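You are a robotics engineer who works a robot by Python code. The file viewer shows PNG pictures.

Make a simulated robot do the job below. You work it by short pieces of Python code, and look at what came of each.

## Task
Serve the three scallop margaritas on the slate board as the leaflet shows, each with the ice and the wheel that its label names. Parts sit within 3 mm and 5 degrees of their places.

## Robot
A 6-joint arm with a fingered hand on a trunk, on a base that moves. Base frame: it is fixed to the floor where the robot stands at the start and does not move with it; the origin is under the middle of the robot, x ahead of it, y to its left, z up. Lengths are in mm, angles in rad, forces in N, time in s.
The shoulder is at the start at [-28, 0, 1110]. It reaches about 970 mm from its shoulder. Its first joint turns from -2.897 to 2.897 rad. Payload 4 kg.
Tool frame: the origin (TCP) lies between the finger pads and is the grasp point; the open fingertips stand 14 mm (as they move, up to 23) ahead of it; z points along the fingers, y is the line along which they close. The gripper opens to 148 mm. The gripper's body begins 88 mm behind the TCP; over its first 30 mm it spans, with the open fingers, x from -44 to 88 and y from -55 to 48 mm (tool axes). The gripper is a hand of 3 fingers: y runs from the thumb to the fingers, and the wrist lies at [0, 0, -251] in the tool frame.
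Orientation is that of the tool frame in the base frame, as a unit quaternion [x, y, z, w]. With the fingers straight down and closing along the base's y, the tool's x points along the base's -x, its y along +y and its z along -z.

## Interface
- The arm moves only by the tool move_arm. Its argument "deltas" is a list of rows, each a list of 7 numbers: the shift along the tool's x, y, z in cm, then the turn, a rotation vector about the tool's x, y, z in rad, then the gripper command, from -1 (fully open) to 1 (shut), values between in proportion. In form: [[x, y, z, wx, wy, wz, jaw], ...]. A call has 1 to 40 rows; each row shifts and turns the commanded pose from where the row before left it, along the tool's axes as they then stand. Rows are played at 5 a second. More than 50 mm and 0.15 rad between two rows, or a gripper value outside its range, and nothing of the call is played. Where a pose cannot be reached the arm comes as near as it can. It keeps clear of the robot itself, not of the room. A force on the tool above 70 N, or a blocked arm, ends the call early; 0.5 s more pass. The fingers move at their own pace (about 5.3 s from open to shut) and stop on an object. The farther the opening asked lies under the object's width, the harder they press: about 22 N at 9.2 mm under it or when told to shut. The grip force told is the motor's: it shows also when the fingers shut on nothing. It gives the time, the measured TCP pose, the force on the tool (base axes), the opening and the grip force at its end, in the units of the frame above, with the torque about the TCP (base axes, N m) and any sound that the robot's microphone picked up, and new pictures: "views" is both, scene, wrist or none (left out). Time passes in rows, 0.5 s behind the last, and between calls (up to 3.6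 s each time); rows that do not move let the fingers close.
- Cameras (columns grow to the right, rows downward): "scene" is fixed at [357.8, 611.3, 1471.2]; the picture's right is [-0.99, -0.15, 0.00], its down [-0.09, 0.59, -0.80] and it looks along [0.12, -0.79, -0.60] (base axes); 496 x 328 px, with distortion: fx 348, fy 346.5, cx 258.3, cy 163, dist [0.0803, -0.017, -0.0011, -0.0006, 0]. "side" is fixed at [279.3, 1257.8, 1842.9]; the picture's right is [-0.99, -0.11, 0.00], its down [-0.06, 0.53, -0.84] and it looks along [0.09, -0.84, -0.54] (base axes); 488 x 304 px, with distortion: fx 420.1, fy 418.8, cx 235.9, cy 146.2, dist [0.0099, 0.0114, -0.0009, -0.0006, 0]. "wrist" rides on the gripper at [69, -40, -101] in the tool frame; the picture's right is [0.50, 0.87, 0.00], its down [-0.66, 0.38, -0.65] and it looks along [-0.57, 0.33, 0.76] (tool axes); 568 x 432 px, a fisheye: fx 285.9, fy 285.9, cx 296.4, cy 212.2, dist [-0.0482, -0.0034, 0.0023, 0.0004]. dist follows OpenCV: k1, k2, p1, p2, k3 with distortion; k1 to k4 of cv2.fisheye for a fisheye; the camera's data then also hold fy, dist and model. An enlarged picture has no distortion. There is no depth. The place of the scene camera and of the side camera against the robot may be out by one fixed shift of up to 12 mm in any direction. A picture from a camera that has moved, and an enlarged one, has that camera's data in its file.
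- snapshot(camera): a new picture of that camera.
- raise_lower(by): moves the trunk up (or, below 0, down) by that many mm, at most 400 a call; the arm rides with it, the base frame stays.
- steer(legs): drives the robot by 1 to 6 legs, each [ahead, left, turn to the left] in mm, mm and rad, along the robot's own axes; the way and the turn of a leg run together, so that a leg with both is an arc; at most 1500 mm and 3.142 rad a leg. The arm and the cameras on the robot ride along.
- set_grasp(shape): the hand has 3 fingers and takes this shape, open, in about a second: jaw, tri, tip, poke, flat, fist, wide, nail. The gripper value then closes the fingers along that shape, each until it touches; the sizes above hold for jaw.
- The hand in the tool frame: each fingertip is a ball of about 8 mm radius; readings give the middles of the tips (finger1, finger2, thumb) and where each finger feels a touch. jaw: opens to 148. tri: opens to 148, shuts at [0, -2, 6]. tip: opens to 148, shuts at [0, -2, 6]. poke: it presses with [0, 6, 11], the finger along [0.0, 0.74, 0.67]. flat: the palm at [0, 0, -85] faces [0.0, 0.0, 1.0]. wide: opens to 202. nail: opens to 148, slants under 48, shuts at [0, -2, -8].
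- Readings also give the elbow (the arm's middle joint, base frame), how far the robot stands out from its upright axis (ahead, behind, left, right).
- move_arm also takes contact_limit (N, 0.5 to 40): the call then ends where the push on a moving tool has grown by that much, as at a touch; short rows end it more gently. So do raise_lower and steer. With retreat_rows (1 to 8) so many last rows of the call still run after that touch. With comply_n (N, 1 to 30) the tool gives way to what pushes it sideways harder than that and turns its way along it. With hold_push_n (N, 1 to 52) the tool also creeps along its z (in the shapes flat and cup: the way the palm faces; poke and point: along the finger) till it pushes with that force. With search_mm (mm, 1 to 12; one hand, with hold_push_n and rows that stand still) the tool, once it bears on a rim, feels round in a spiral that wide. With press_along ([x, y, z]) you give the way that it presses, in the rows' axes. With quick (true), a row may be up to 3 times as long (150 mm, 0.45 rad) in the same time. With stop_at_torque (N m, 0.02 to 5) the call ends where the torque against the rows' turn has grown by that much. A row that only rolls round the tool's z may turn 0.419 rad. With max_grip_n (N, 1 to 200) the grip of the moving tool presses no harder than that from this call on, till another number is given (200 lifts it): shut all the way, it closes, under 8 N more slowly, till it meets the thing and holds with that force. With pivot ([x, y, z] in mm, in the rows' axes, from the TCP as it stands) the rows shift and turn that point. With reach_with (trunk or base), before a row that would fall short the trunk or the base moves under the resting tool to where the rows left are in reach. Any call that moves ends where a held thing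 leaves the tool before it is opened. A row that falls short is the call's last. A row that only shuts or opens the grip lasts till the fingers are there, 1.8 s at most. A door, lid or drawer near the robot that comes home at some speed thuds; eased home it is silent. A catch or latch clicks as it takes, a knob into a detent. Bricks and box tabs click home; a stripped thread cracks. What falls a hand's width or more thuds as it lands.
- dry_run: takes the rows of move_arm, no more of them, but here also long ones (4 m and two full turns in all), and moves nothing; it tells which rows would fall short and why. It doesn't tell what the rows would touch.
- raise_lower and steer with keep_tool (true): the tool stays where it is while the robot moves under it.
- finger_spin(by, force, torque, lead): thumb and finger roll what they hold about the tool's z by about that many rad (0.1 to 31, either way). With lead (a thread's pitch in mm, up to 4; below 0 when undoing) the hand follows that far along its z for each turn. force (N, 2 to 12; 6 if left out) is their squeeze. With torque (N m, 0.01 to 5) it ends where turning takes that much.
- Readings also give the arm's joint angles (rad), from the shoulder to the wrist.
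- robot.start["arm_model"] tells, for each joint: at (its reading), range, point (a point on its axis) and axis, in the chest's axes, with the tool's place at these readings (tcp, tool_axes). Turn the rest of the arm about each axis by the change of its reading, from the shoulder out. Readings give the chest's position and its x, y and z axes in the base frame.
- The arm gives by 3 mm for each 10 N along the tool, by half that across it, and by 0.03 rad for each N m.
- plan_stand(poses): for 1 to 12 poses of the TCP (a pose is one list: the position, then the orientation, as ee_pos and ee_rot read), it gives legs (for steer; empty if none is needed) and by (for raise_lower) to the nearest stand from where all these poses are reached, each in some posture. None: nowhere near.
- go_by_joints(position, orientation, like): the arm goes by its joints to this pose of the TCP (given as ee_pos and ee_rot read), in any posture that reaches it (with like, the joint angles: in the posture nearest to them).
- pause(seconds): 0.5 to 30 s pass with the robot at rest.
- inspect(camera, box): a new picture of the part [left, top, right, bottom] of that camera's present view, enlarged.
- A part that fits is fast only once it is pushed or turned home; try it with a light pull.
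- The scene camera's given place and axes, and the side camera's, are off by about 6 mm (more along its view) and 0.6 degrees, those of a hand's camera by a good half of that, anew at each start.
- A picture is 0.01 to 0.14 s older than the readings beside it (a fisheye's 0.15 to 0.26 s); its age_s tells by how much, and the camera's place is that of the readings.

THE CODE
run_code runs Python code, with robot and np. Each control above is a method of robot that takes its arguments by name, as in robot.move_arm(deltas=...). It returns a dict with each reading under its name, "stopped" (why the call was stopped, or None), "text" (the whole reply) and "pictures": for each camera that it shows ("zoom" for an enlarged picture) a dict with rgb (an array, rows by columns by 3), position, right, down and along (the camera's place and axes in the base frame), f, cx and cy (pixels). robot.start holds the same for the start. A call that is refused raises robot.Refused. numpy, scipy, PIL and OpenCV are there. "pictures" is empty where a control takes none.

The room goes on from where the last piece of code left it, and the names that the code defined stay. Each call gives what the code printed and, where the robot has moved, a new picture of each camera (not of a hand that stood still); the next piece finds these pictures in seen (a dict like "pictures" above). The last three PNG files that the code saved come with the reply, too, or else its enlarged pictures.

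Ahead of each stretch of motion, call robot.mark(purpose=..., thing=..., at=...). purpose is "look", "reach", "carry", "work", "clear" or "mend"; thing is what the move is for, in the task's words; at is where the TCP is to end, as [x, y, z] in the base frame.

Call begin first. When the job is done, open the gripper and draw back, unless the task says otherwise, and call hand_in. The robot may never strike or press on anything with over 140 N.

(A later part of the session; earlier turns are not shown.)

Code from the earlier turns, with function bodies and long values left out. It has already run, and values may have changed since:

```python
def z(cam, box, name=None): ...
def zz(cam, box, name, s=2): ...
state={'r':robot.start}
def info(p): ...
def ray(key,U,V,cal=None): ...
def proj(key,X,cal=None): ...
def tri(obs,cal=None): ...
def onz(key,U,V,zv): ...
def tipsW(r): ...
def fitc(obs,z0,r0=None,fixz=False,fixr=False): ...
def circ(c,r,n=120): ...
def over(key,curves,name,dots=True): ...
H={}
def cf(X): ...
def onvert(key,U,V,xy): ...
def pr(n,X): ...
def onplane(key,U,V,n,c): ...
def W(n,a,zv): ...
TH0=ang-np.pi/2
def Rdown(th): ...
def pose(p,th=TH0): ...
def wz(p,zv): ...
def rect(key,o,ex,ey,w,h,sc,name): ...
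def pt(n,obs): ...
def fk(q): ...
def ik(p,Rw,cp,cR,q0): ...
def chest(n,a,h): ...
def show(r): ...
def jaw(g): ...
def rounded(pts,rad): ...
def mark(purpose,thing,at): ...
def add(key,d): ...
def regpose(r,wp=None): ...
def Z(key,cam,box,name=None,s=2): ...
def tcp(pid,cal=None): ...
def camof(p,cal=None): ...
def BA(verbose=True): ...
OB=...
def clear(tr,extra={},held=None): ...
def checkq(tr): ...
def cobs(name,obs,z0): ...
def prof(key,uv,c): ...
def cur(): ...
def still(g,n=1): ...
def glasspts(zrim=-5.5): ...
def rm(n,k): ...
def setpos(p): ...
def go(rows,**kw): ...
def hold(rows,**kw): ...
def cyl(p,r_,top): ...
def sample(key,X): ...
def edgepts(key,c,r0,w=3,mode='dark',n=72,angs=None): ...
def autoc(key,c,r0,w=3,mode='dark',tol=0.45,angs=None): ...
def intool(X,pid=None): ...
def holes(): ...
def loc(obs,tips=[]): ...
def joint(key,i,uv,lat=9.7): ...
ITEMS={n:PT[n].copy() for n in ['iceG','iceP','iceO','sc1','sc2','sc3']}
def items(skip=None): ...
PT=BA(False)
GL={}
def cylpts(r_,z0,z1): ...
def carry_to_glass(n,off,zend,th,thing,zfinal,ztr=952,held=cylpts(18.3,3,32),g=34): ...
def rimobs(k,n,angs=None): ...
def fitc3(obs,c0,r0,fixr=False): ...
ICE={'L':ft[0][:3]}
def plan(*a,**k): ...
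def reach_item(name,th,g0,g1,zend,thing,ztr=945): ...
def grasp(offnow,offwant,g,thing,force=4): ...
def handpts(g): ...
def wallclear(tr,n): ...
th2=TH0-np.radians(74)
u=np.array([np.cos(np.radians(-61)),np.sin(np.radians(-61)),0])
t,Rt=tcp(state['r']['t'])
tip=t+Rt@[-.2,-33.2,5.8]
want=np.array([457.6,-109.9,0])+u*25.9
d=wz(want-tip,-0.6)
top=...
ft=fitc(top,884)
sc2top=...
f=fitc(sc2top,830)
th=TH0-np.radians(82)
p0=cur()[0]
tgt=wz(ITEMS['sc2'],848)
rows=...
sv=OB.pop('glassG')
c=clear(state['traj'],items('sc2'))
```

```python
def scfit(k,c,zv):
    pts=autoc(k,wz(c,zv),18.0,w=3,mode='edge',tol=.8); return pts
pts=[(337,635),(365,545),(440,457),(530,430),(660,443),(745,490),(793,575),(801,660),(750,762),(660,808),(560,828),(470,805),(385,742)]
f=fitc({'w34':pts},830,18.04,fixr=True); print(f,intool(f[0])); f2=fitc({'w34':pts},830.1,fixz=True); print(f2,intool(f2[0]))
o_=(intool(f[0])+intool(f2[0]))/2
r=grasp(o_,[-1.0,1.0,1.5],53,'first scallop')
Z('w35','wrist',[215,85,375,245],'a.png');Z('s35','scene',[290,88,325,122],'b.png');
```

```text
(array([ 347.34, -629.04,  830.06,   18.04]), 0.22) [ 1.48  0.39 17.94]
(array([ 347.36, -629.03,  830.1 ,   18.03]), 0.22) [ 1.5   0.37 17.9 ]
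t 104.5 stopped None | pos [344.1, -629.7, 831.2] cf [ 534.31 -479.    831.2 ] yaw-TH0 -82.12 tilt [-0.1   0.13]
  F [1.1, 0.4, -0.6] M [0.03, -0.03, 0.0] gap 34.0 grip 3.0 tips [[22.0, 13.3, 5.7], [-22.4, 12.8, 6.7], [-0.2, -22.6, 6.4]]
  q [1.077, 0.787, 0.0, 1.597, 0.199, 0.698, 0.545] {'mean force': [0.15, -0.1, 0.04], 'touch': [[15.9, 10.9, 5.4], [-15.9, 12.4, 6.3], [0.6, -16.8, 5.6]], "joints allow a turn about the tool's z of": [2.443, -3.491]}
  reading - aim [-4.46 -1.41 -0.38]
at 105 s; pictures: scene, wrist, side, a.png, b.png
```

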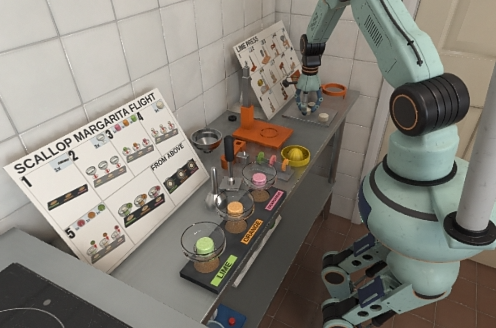

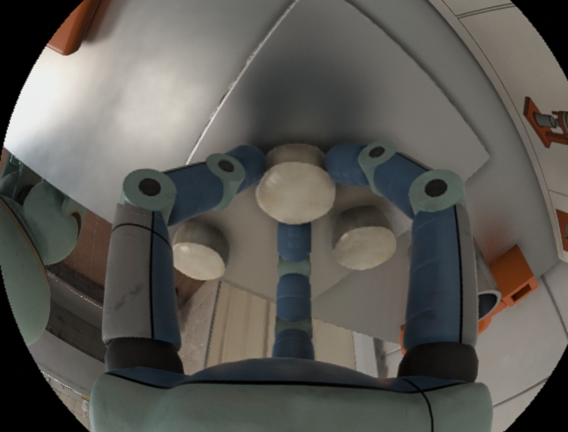

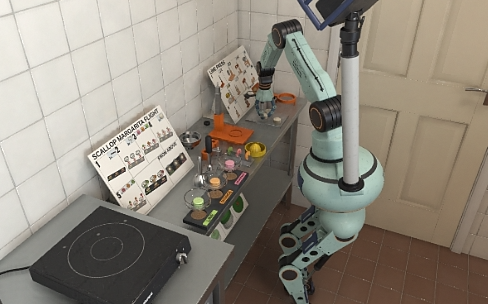

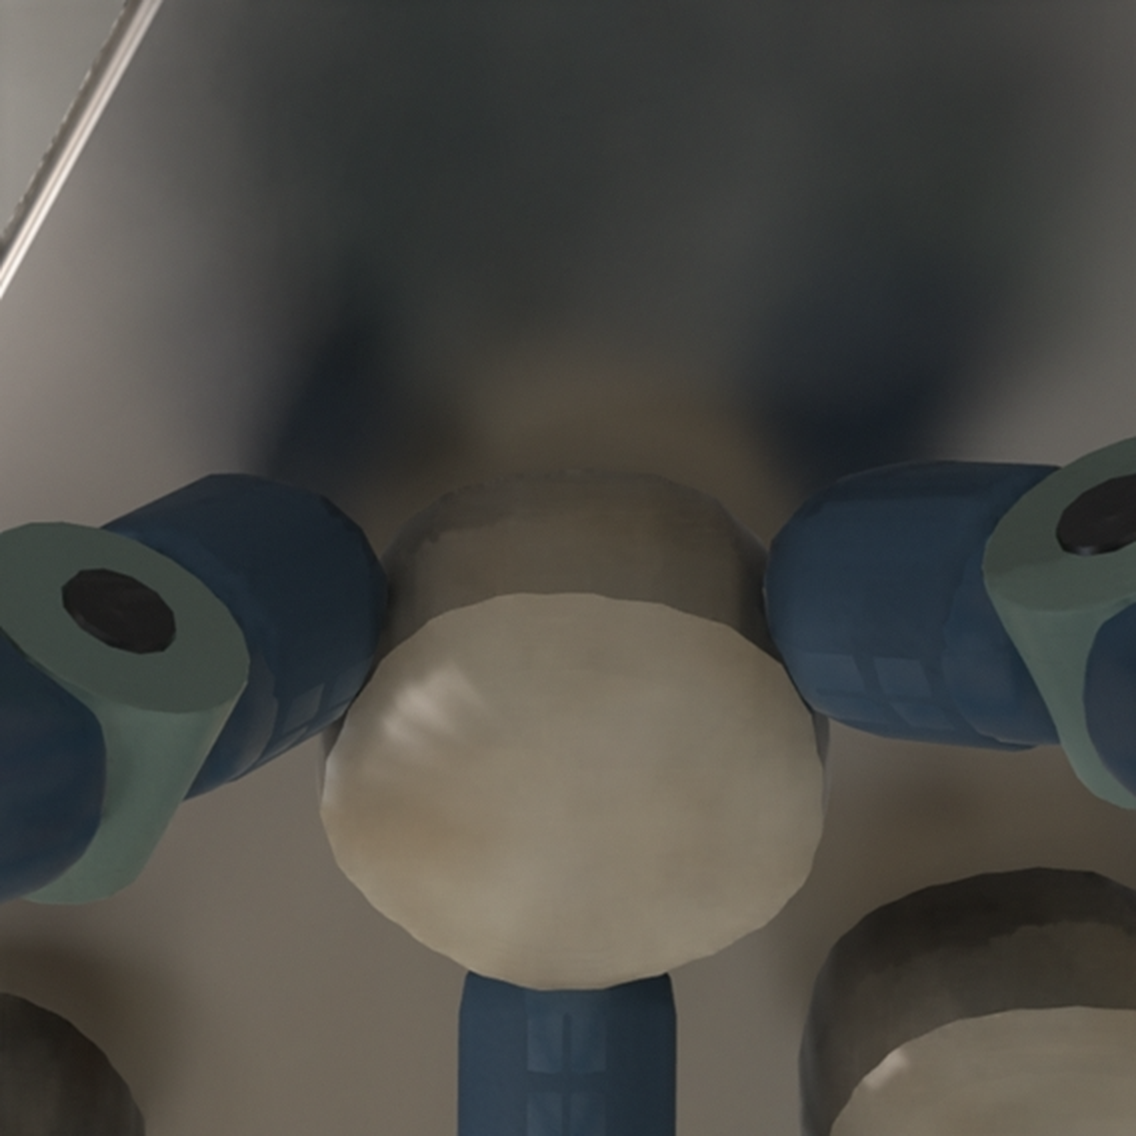

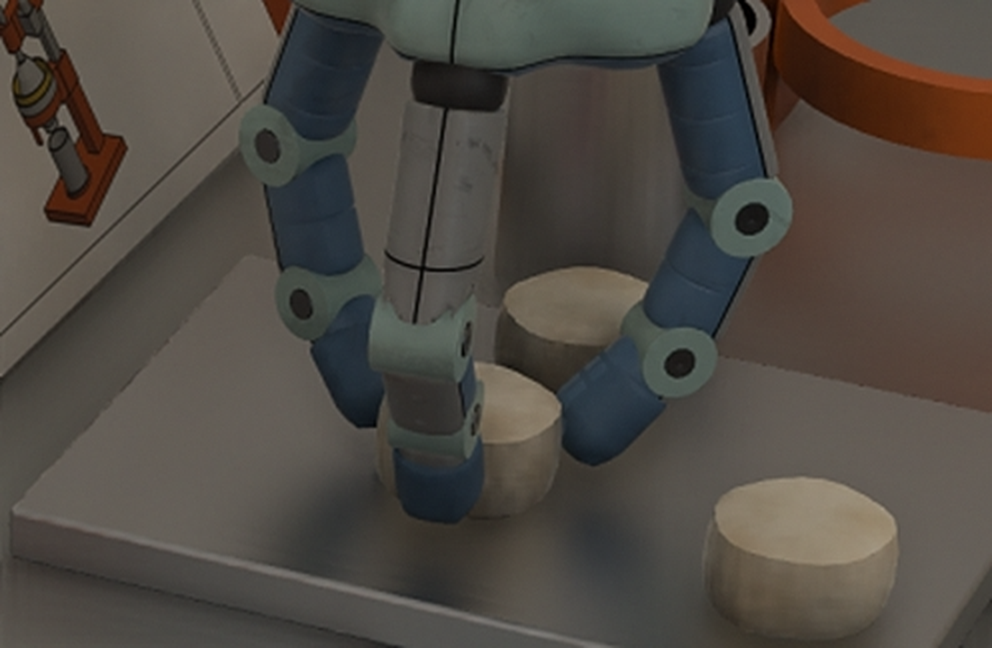

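```python
pts=[(322,800),(352,705),(435,618),(530,594),(665,604),(760,648),(815,735),(823,825),(768,925),(670,972),(565,990),(465,970),(375,905)]
f=fitc({'w35':pts},830,18.04,fixr=True); offs=intool(f[0]); print(f,offs)
del ITEMS['sc2']
tl=(ICE['L']+GL['L'])/2-GL['L']
r=carry_to_glass('L',offs-Rdown(th).inv().apply(wz(tl,0)),910,th,'first scallop',904,ztr=944,held=cylpts(19.5,1,21))
Z('w36','wrist',[120,10,470,300],'a.png');Z('s36','scene',[175,218,230,262],'b.png');Z('w36i','wrist',[215,85,375,245],'c.png')
print(proj('w36',[PT[n] for n in ['L1','L2','L3','L4','O1','O2','O3','O4']]))
```

```text
(array([ 346.75, -630.42,  830.11,   18.04]), 0.22) [-1.35  2.45  1.47]
28 {'sc1': 15.4, 'glassG': 22.5, 'glassO': 23.5, 'lever': 30.8, 'sc3': 34.9}
qmin [-0.56  0.11  0.    1.6  -0.11  0.59  0.55] qmax [1.08 0.77 0.   2.31 0.2  0.85 2.4 ] maxstep [0.13 0.07 0.   0.1  0.03 0.04 0.15]
t 110.4 stopped None | pos [543.5, 139.2, 910.1] cf [466.02 312.4  910.1 ] yaw-TH0 -82.12 tilt [-0.22  0.14]
  F [0.6, 0.3, -0.8] M [0.01, 0.04, -0.04] gap 32.7 grip 4.2 tips [[21.2, 12.0, 5.3], [-22.4, 12.8, 6.7], [-0.2, -22.6, 6.4]]
  q [-0.557, 0.555, 0.0, 1.672, -0.105, 0.796, 2.396] {'touch': [[15.5, 9.5, 6.2], [-15.8, 10.8, 6.6], [-0.6, -17.6, 6.1]], "joints allow a turn about the tool's z of": [0.524, -5.411]}
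  reading - aim [-0.07  2.01  0.1 ]
[[603.88 729.17]
 [578.23 755.74]
 [394.77 641.27]
 [416.35 604.65]
 [805.34 862.88]
 [778.77 880.37]
 [655.92 804.11]
 [682.29 781.26]]
at 110 s; pictures: scene, wrist, side, a.png, b.png, c.png
```

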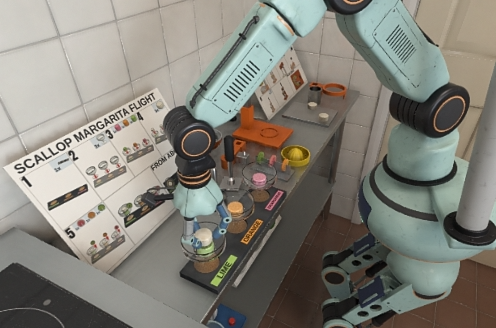

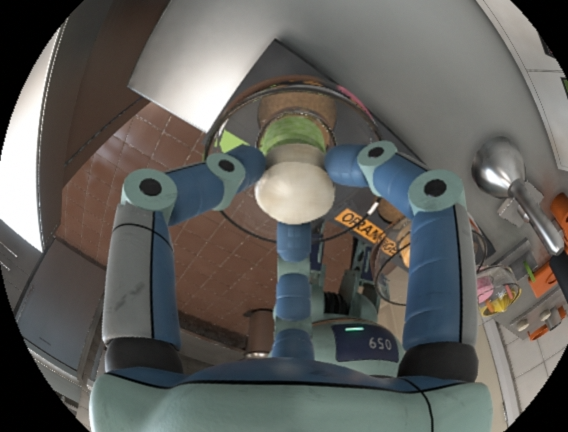

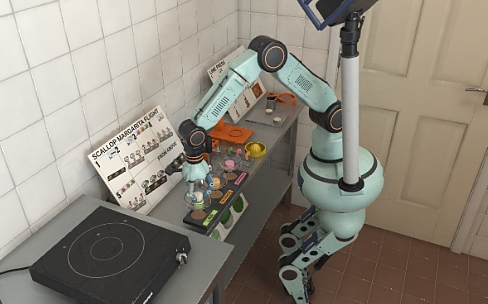

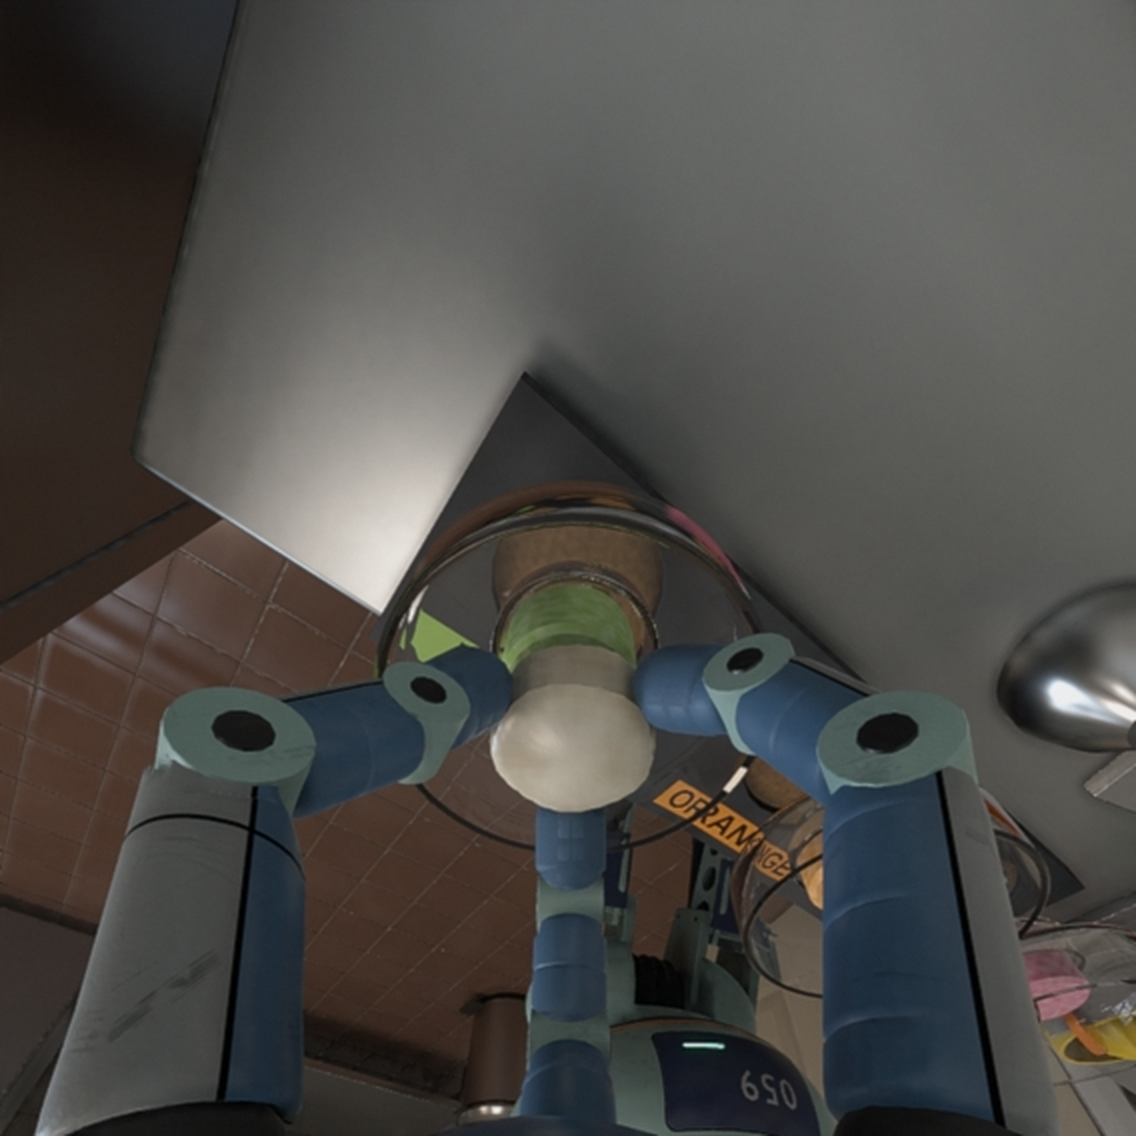

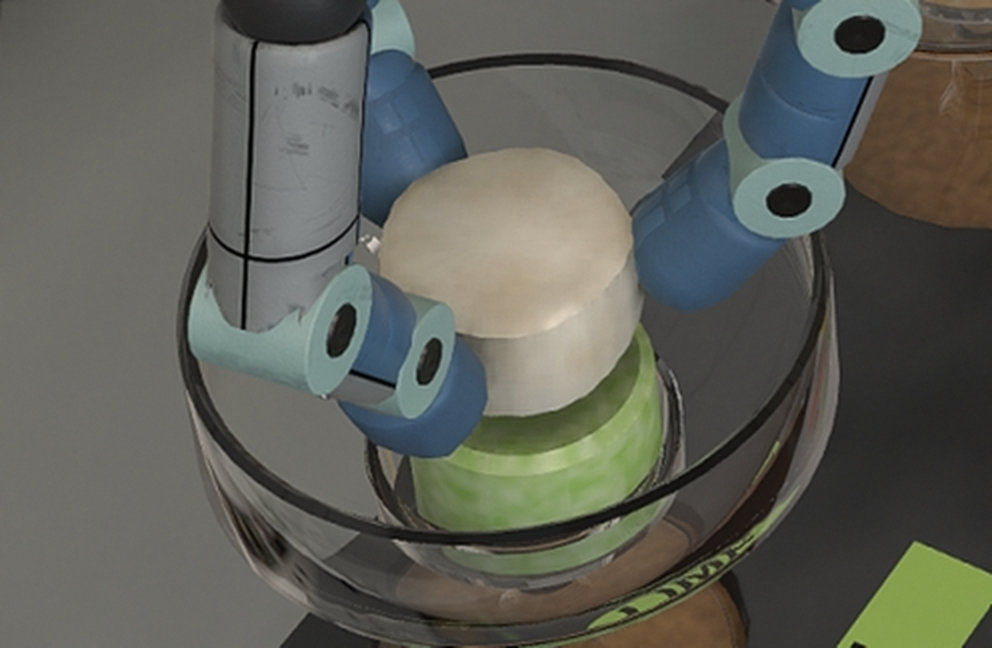

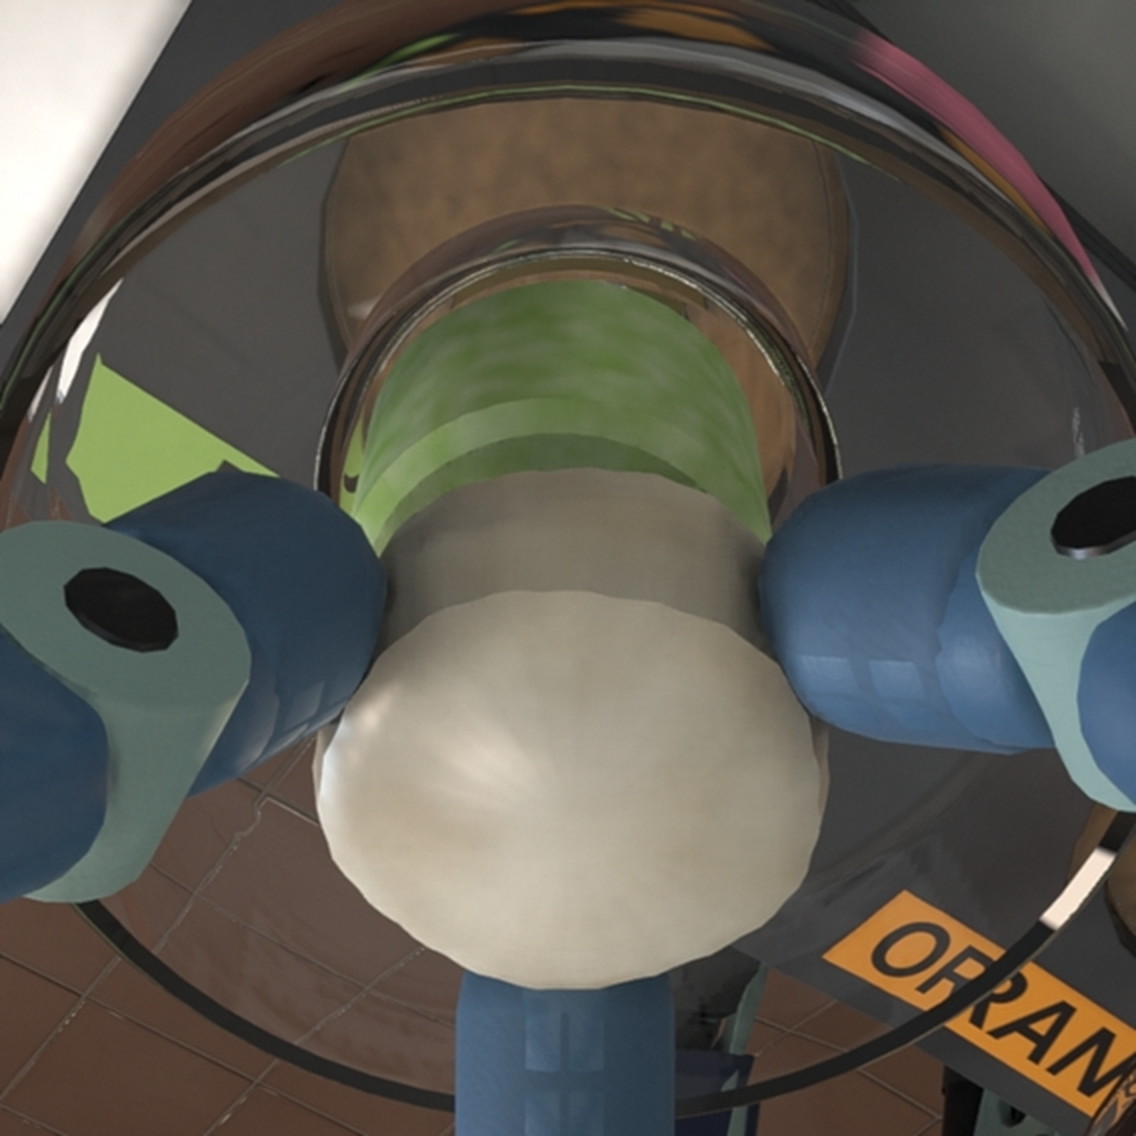

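```python
BC=onz('s12',312,581,H['L'][2]); print(BC)
loc([rimobs('w36i','L'),('w36',BC,(523,375))])
rimobs('s36','L')
pts={'w36i':[(318,798),(348,703),(431,616),(528,592),(662,602),(757,646),(812,733),(819,823),(764,923),(666,971),(562,989),(462,969),(371,903)],
 's36':[(381,250),(400,196),(460,160),(535,148),(595,172),(634,230),(620,276),(575,314),(490,337),(440,322)]}
f=fitc(pts,908); print(f,intool(f[0]),fitc3(pts,f[0],18))
print(fitc({'w36i':[(365,515),(410,455),(480,413),(555,400),(640,413),(710,455),(755,515)],'s36':[(445,463),(490,475),(545,473),(610,443),(650,400)]},882.5),ICE['L'],GL['L'],H['L'])
```

```text
[594.02 167.82 819.11]
rim w36i 33 (array([544.98, 136.21, 900.58,  44.29]), 0.13)
loc [542.54 136.29 911.66] d [-0.96 -2.91  1.56] [ 0.   -0.01  0.  ] res [ 0.17  0.42 -0.08 -0.19]
rim s36 53 (array([542.82, 135.03, 900.58,  45.4 ]), 0.18)
(array([541.41, 134.9 , 910.89,  17.87]), 0.39) [-0.82  1.6   0.78] (array([541.39, 134.89, 910.9 ,  17.94]), array([-0.46, -0.61]), 0.39)
(array([540.58, 135.76, 881.76,  17.68]), 0.28) [540.79 135.24 884.56] [542.74 134.86 900.58] [542.52 134.11 819.11]
at 110 s; pictures: none, as the robot has not moved
```

```python
def setdown(d,zend,thing,g=41):
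    t,R0=cur(); tgt=wz(t+np.array([d[0],d[1],0]),zend)
    rows=plan([wz(tgt,t[2]-2.5),tgt],R0,0,rad=1,vmax=2.5,v0=2.5,v1=.8,acc=.6)
    mark('carry',thing,tgt); return go(rows+still(0,2),contact_limit=2)
r=setdown([0.2,-0.4],903.2,'first scallop')
Z('s37','scene',[175,218,230,262],'b.png');Z('w37i','wrist',[215,85,375,245],'c.png');Z('d37','side',[180,183,210,207],'a.png');
```

```text
t 111.9 stopped stopped in row 5: the force on the tool changed by as much as was asked; the commanded pose now lies on the row's line, as far along as the tool got | pos [543.6, 138.5, 904.8] cf [466.35 311.77 904.8 ] yaw-TH0 -82.12 tilt [-0.1   0.13]
  F [0.9, 0.1, 1.5] M [0.03, 0.02, -0.01] gap 32.8 grip 3.9 tips [[21.2, 12.0, 5.3], [-22.4, 12.8, 6.7], [-0.2, -22.6, 6.4]]
  q [-0.555, 0.564, 0.0, 1.676, -0.105, 0.784, 2.396] {'touch': [[15.8, 10.5, 6.3], [-16.4, 11.8, 6.2], [-0.3, -17.1, 5.7]], "joints allow a turn about the tool's z of": [0.524, -5.411], 'stopped in row 5': "the force on the tool changed by as much as was asked; the commanded pose now lies on the row's line, as far along as the tool got"}
  reading - aim [0.86 2.61 0.  ]
at 112 s; pictures: scene, wrist, side, b.png, c.png, a.png
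```

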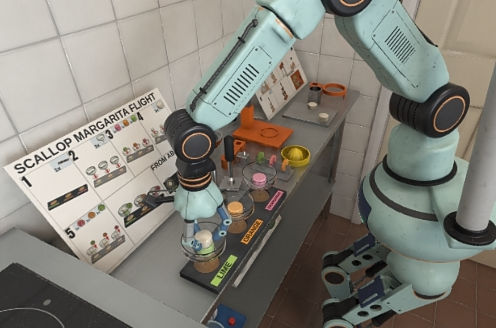

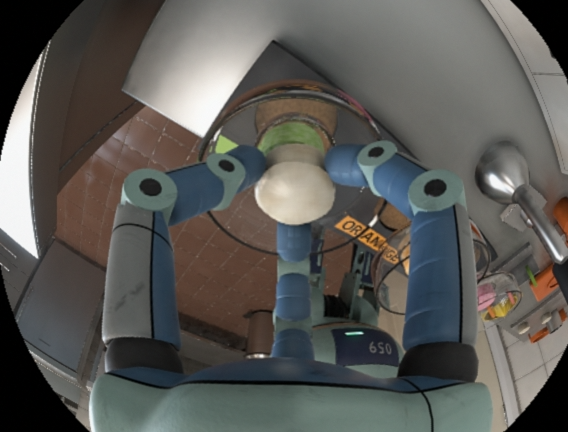

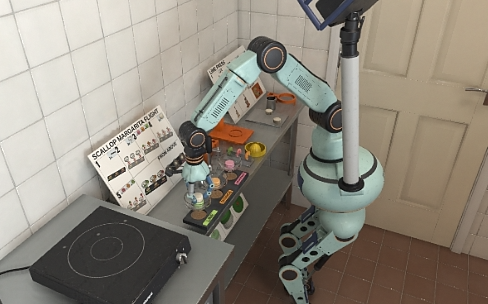

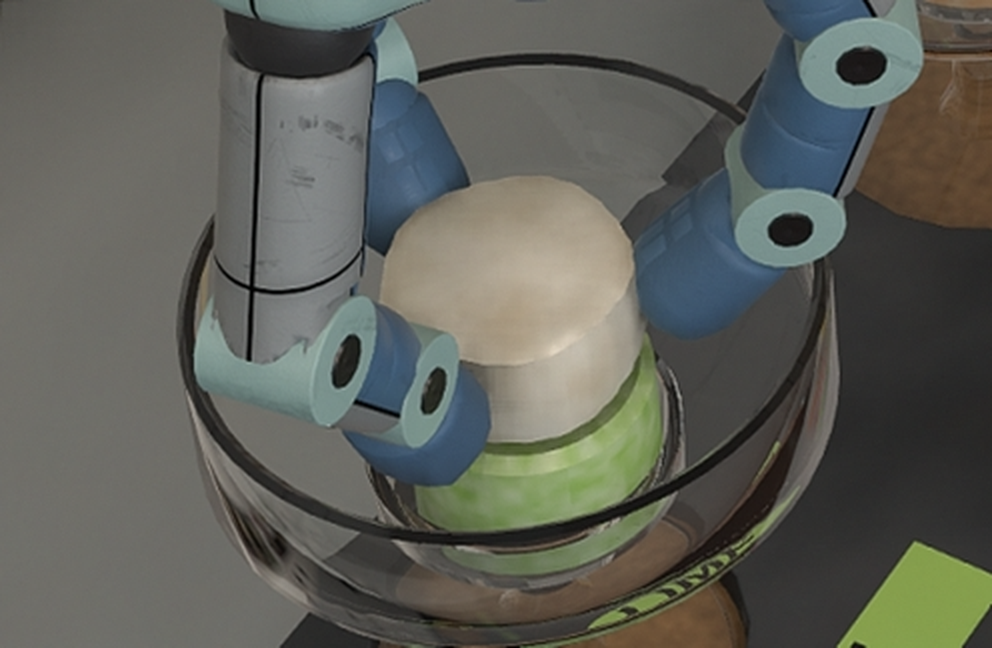

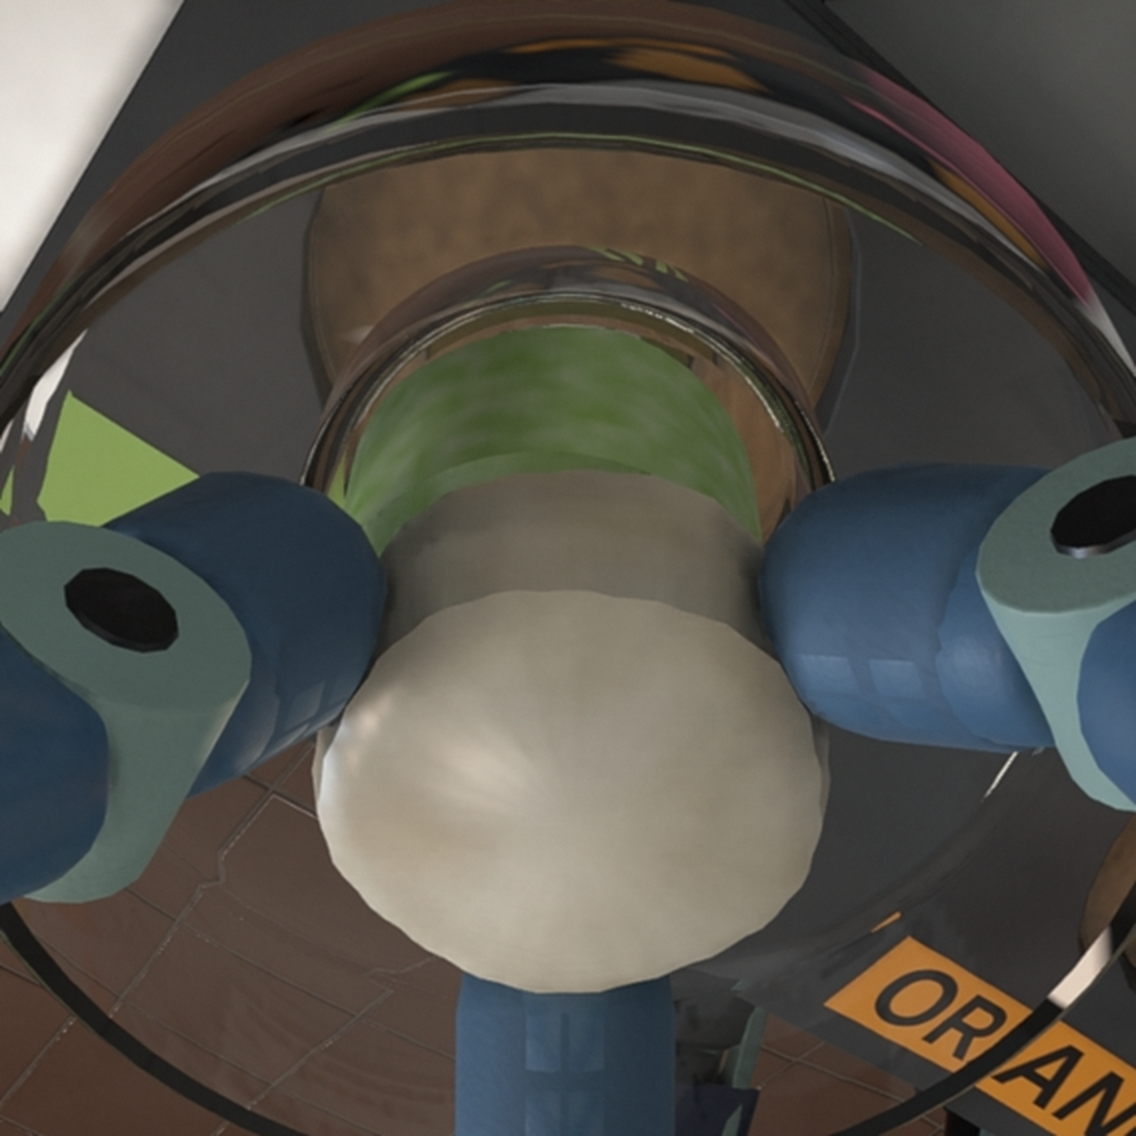

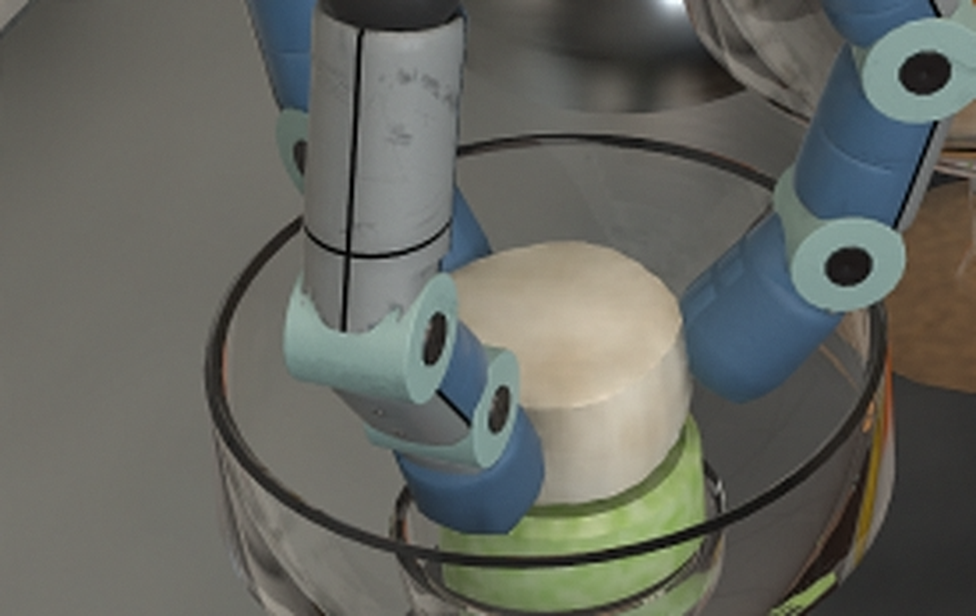

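```python
mark('clear','first scallop',cur()[0])
r=hold(still(43,2))
Z('s38','scene',[175,218,230,262],'b.png');Z('w38i','wrist',[215,85,375,245],'c.png');Z('w38','wrist',[160,30,430,290],'a.png');
```

```text
t 113.0 stopped None | pos [543.7, 138.5, 904.5] cf [466.45 311.8  904.5 ] yaw-TH0 -82.12 tilt [-0.1   0.13]
  F [-0.5, 0.9, -0.5] M [-0.02, 0.01, 0.01] gap 42.6 grip 0.1 tips [[25.5, 15.5, 5.8], [-25.9, 14.7, 5.4], [0.5, -30.4, 6.2]]
  q [-0.555, 0.564, 0.0, 1.676, -0.105, 0.782, 2.396] {'mean force': [-0.19, -0.04, 0.6], "joints allow a turn about the tool's z of": [0.524, -5.411]}
at 113 s; pictures: scene, wrist, side, b.png, c.png, a.png
```

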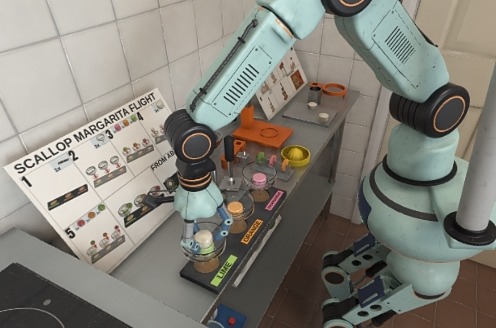

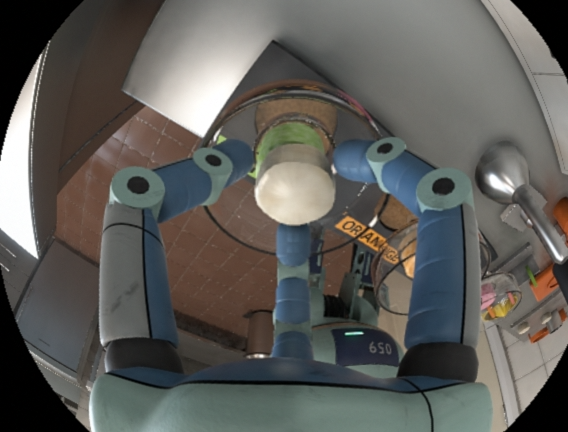

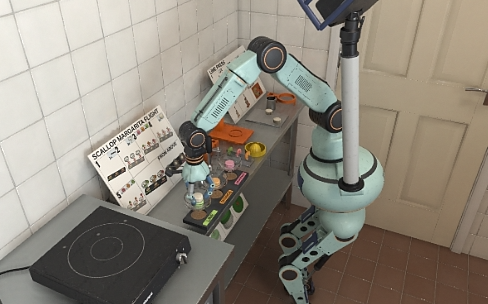

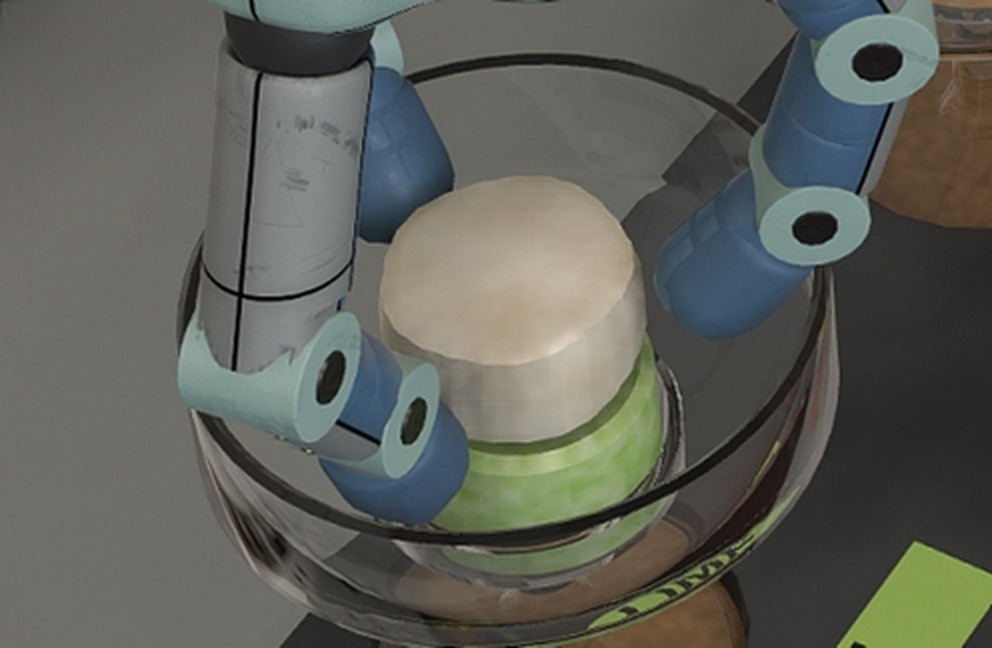

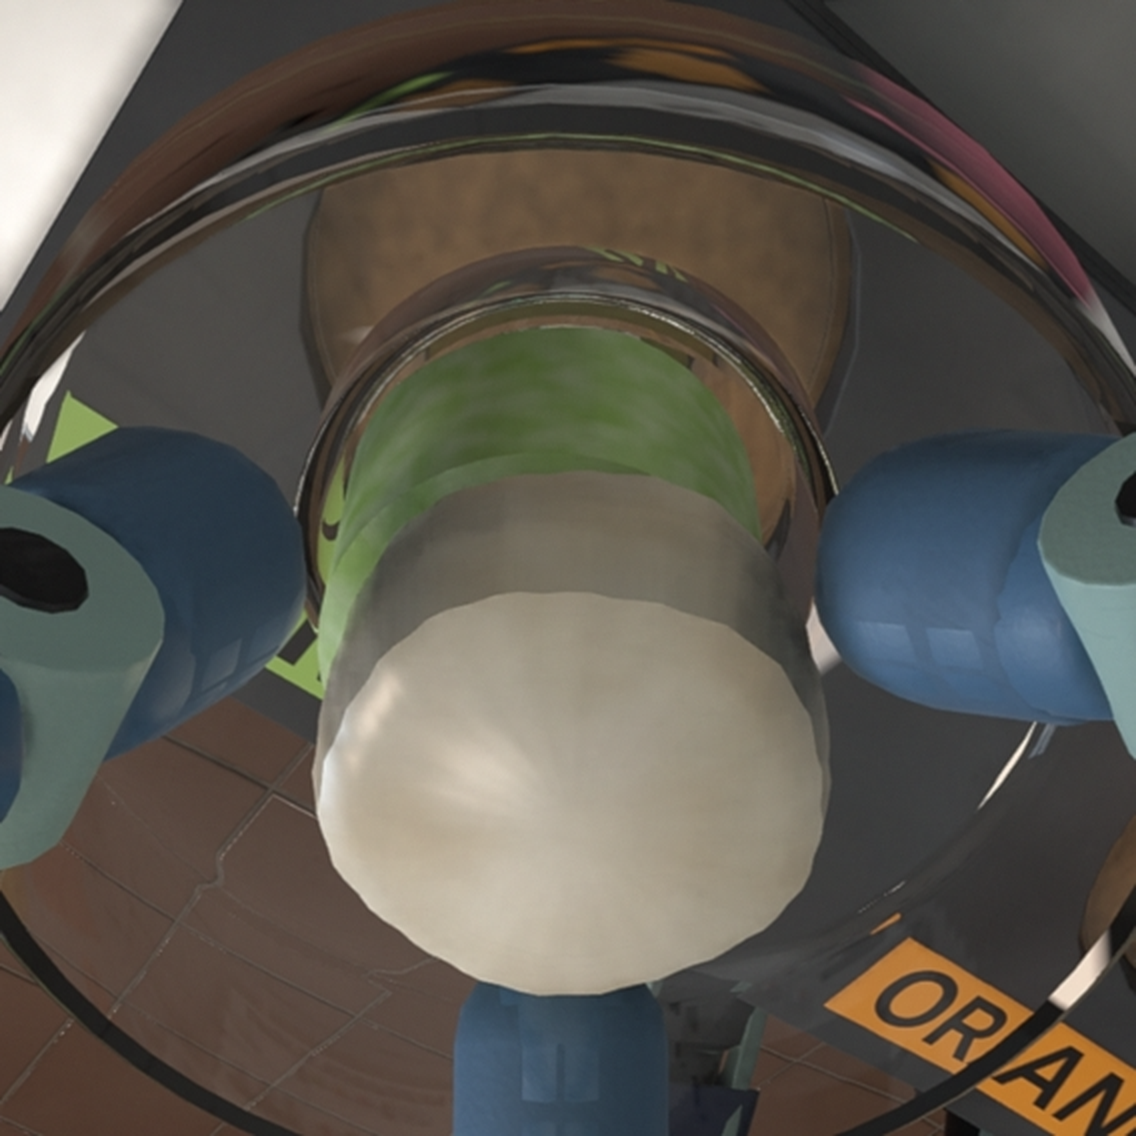

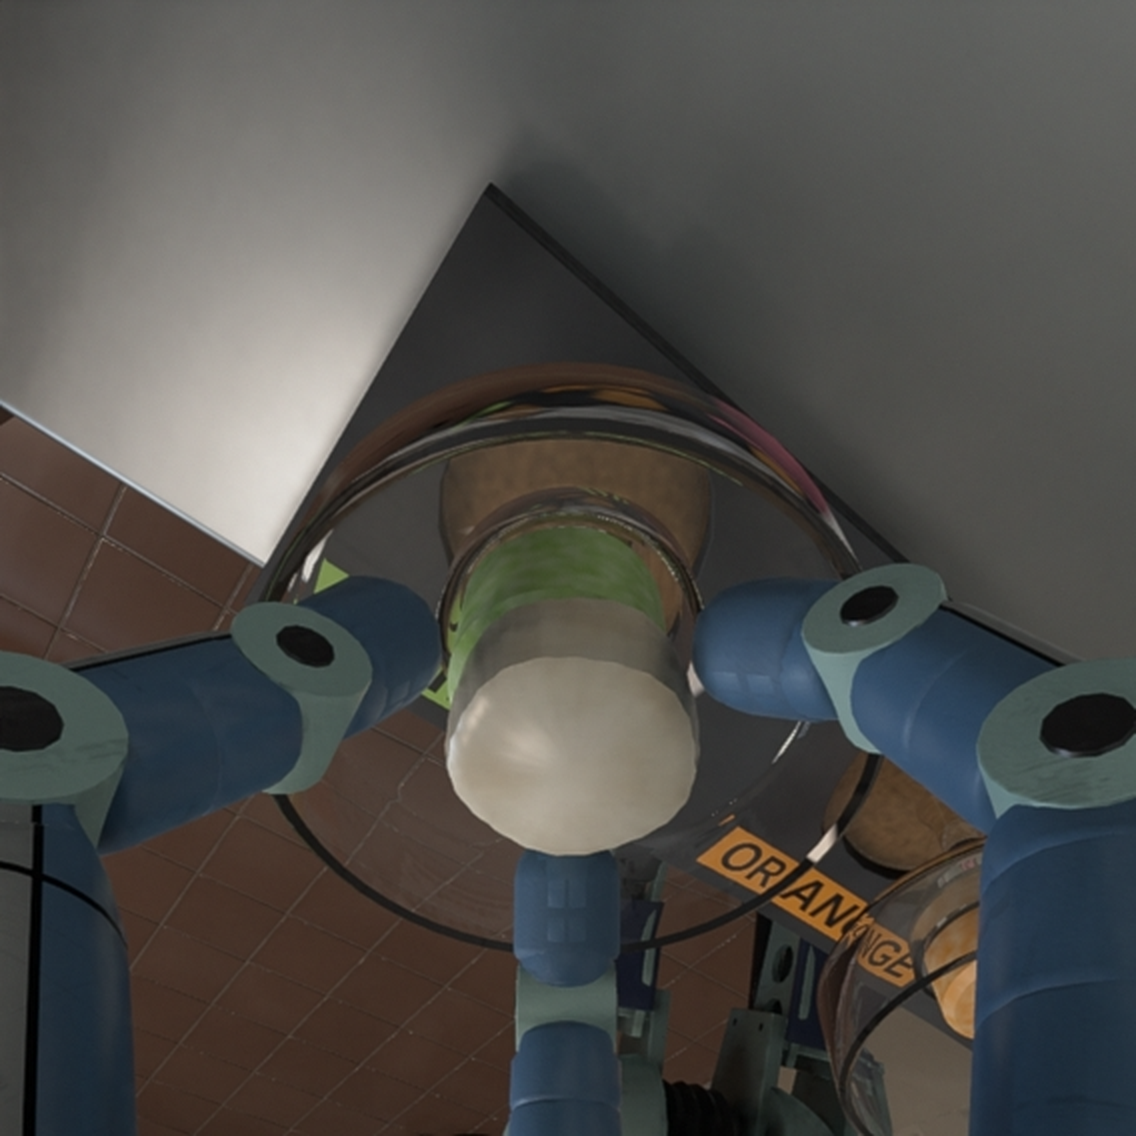

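```python
GL['L']=np.array([542.8,134.95,900.58])
loc([rimobs('w38','L'),('w38',BC,(487,187))])
pts={'w38i':[(319,800),(349,705),(432,618),(529,593),(663,604),(758,648),(813,735),(821,826),(766,927),(668,976),(563,995),(463,974),(372,907)],
 's38':[(384,279),(403,225),(462,189),(537,176),(597,200),(636,258),(621,304),(576,342),(492,365),(420,346)]}
f=fitc(pts,904); print(f,intool(f[0]),fitc3(pts,f[0],18)); SC={'L':f[0][:3]}
assert np.linalg.norm((SC['L']-ICE['L'])[:2])<2.2 and np.linalg.norm((SC['L']-H['L'])[:2])<2.2
def reach_item(name,th,g0,g1,zend,thing,ztr=945,off=(-1.2,2.0)):
    p0=cur()[0]; tgt=wz(ITEMS[name],zend)-Rdown(th).apply([*off,0]); ct=cf(tgt)
    rows=plan([wz(p0,ztr),W(min(470,ct[0]+5),-200,ztr-5),wz(tgt,905),tgt],th,g0+4,g1,rad=[0,22,120,36,0],vmax=46,v0=3,acc=6,v1=4,turn=(1.3,2.9),grip=(0,0.4))
    c=clear(state['traj'][3:],items(name)); print(len(rows),c); checkq(state['traj'])
    assert min(c.values())>4
    mark('reach',thing,wz(tgt,832)); return go(rows)
th=TH0-np.radians(76)
r=reach_item('sc1',th,43,53,848,'second scallop')
Z('w39','wrist',[215,85,375,245],'a.png');Z('s39','scene',[175,218,230,262],'b.png');
```

```text
rim w38 46 (array([541.22, 134.96, 900.58,  45.9 ]), 0.15)
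loc [542.79 135.51 903.01] d [-0.91 -2.99 -1.49] [0.   0.03 0.01] res [ 0.33 -0.57 -0.19  0.49]
(array([542.27, 134.08, 903.59,  17.87]), 0.26) [-0.22  1.5  -0.58] (array([542.27, 134.09, 903.6 ,  17.87]), array([-0.24,  0.03]), 0.27)
27 {'glassG': 26.0, 'glassO': 27.4, 'cup': 27.5, 'lever': 27.9, 'glassL': 28.6}
qmin [-0.56  0.1   0.    1.45 -0.11  0.56  0.39] qmax [1.15 0.84 0.   2.33 0.19 0.87 2.4 ] maxstep [0.14 0.08 0.   0.12 0.04 0.05 0.18]
t 118.8 stopped None | pos [321.0, -679.4, 850.2] cf [ 529.1  -533.56  850.2 ] yaw-TH0 -76.26 tilt [-0.12 -0.11]
  F [0.7, -0.8, -0.6] M [-0.01, -0.01, -0.02] gap 52.0 grip 0.0 tips [[29.5, 16.7, 6.2], [-30.0, 17.5, 5.6], [0.5, -34.9, 6.0]]
  q [1.154, 0.834, 0.0, 1.45, 0.183, 0.805, 0.389] {"joints allow a turn about the tool's z of": [2.618, -3.316]}
  reading - aim [-3.89 -1.68  2.2 ]
at 119 s; pictures: scene, wrist, side, a.png, b.png
```

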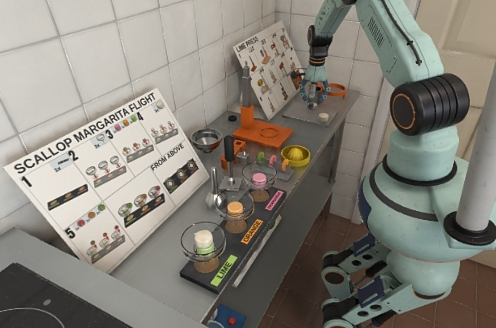

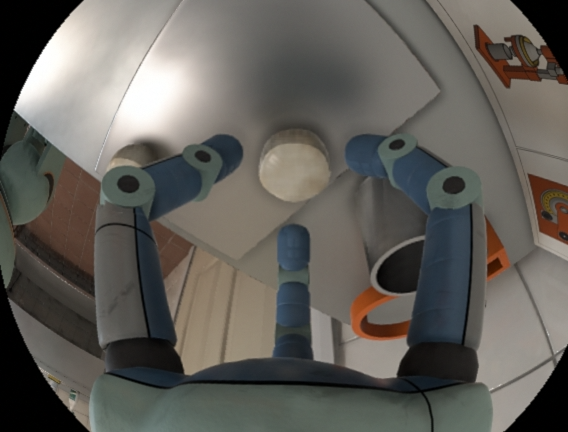

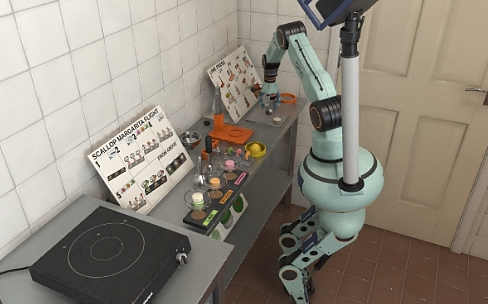

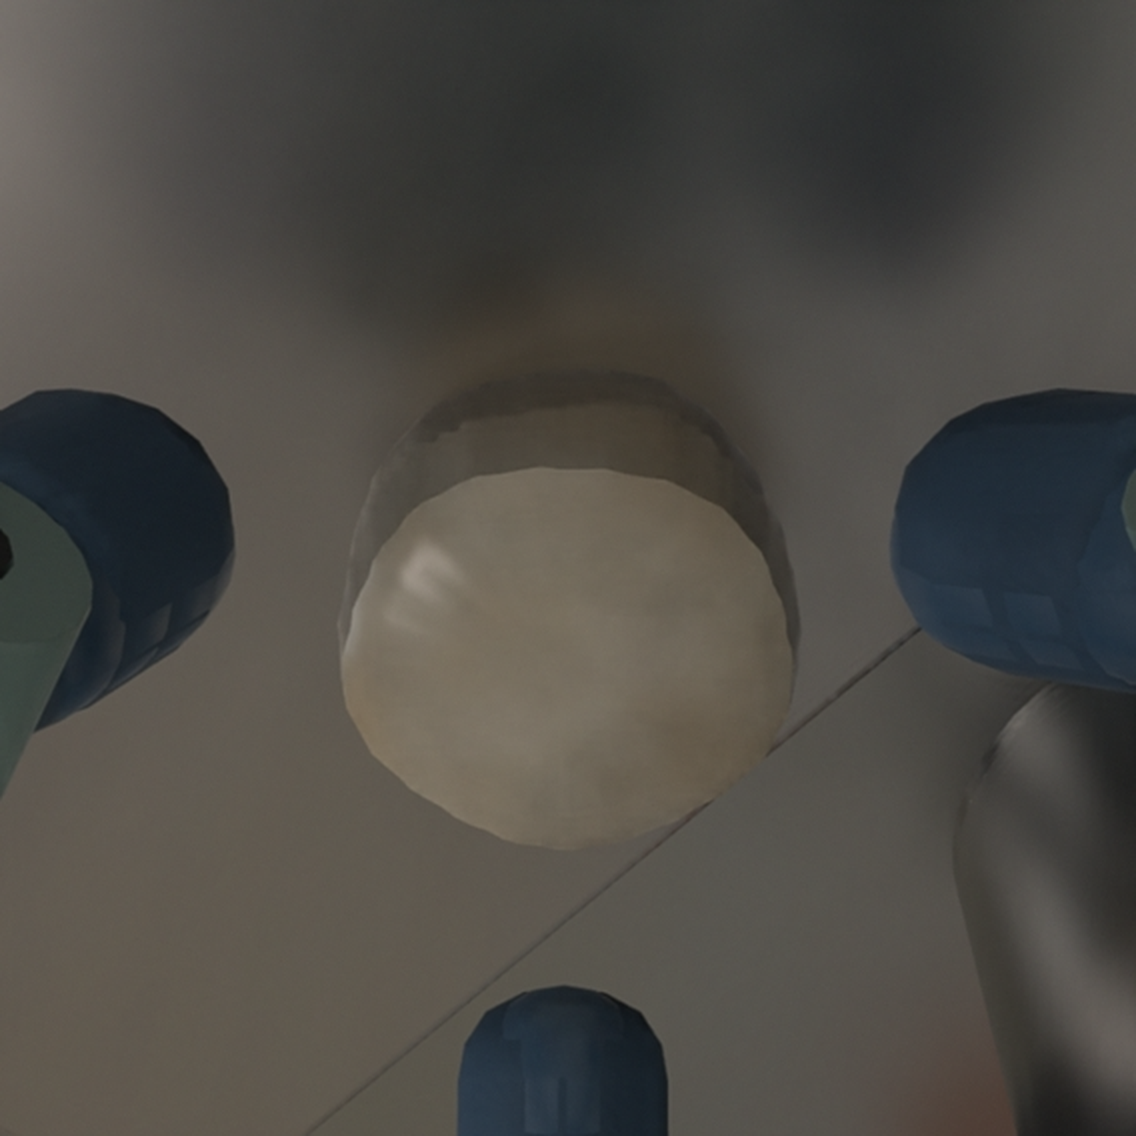

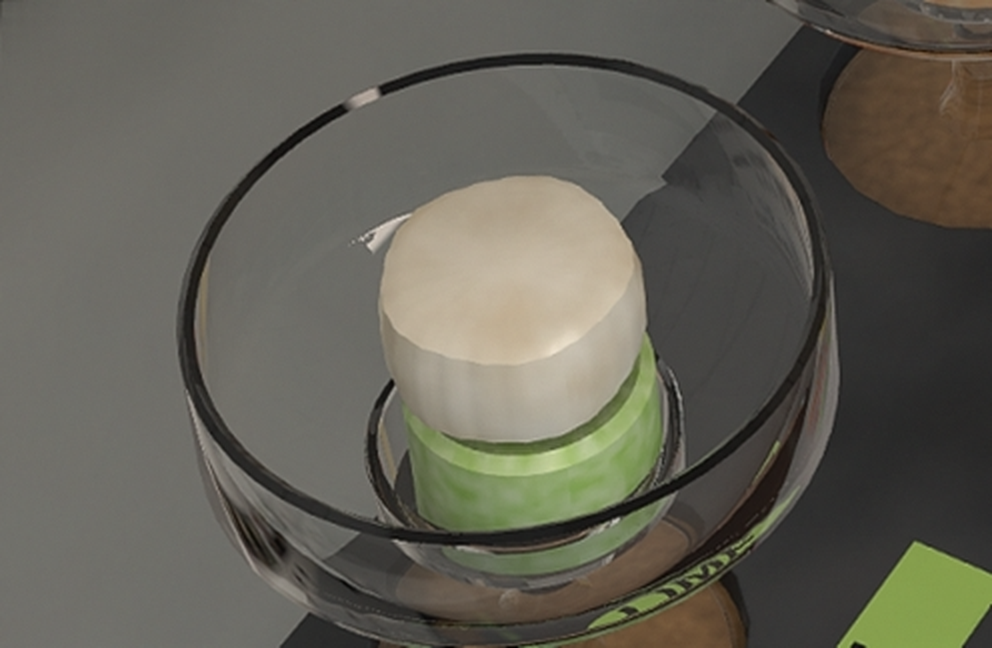

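```python
pts=[(341,670),(375,560),(440,492),(540,467),(660,479),(735,520),(785,615),(790,700),(745,775),(660,830),(565,850),(465,822),(372,752)]
f=fitc({'w39':pts},830,18.04,fixr=True); print(f,intool(f[0])); f2=fitc({'w39':pts},830.1,fixz=True); print(f2,intool(f2[0]))
o_=(intool(f[0])+intool(f2[0]))/2
setpos(wz(ITEMS['sc1'],830.1)-cur()[1].apply(o_)); print(cur()[0])
r=grasp(o_,[-1.2,1.8,1.5],53,'second scallop')
Z('w40','wrist',[215,85,375,245],'a.png');
```

```text
(array([ 322.8 , -679.51,  828.29,   18.04]), 0.21) [-1.86  1.95 19.72]
(array([ 323.88, -679.04,  830.1 ,   17.77]), 0.21) [-0.84  1.38 17.9 ]
[ 325.01 -678.06  848.91]
t 121.4 stopped None | pos [319.7, -677.9, 834.0] cf [ 527.37 -532.57  834.  ] yaw-TH0 -76.26 tilt [-0.12 -0.11]
  F [-0.6, 1.4, 0.9] M [0.0, 0.01, 0.04] gap 31.2 grip 2.7 tips [[22.3, 13.2, 6.7], [-21.2, 12.7, 5.8], [0.1, -21.8, 5.9]]
  q [1.152, 0.862, 0.0, 1.449, 0.188, 0.777, 0.386] {'mean force': [-0.23, 0.35, 0.31], 'touch': [[17.0, 11.6, 7.1], [-16.1, 11.1, 7.3], [1.0, -16.6, 7.3]], "joints allow a turn about the tool's z of": [2.618, -3.316]}
  reading - aim [-5.17  0.02  2.4 ]
at 121 s; pictures: scene, wrist, side, a.png
```

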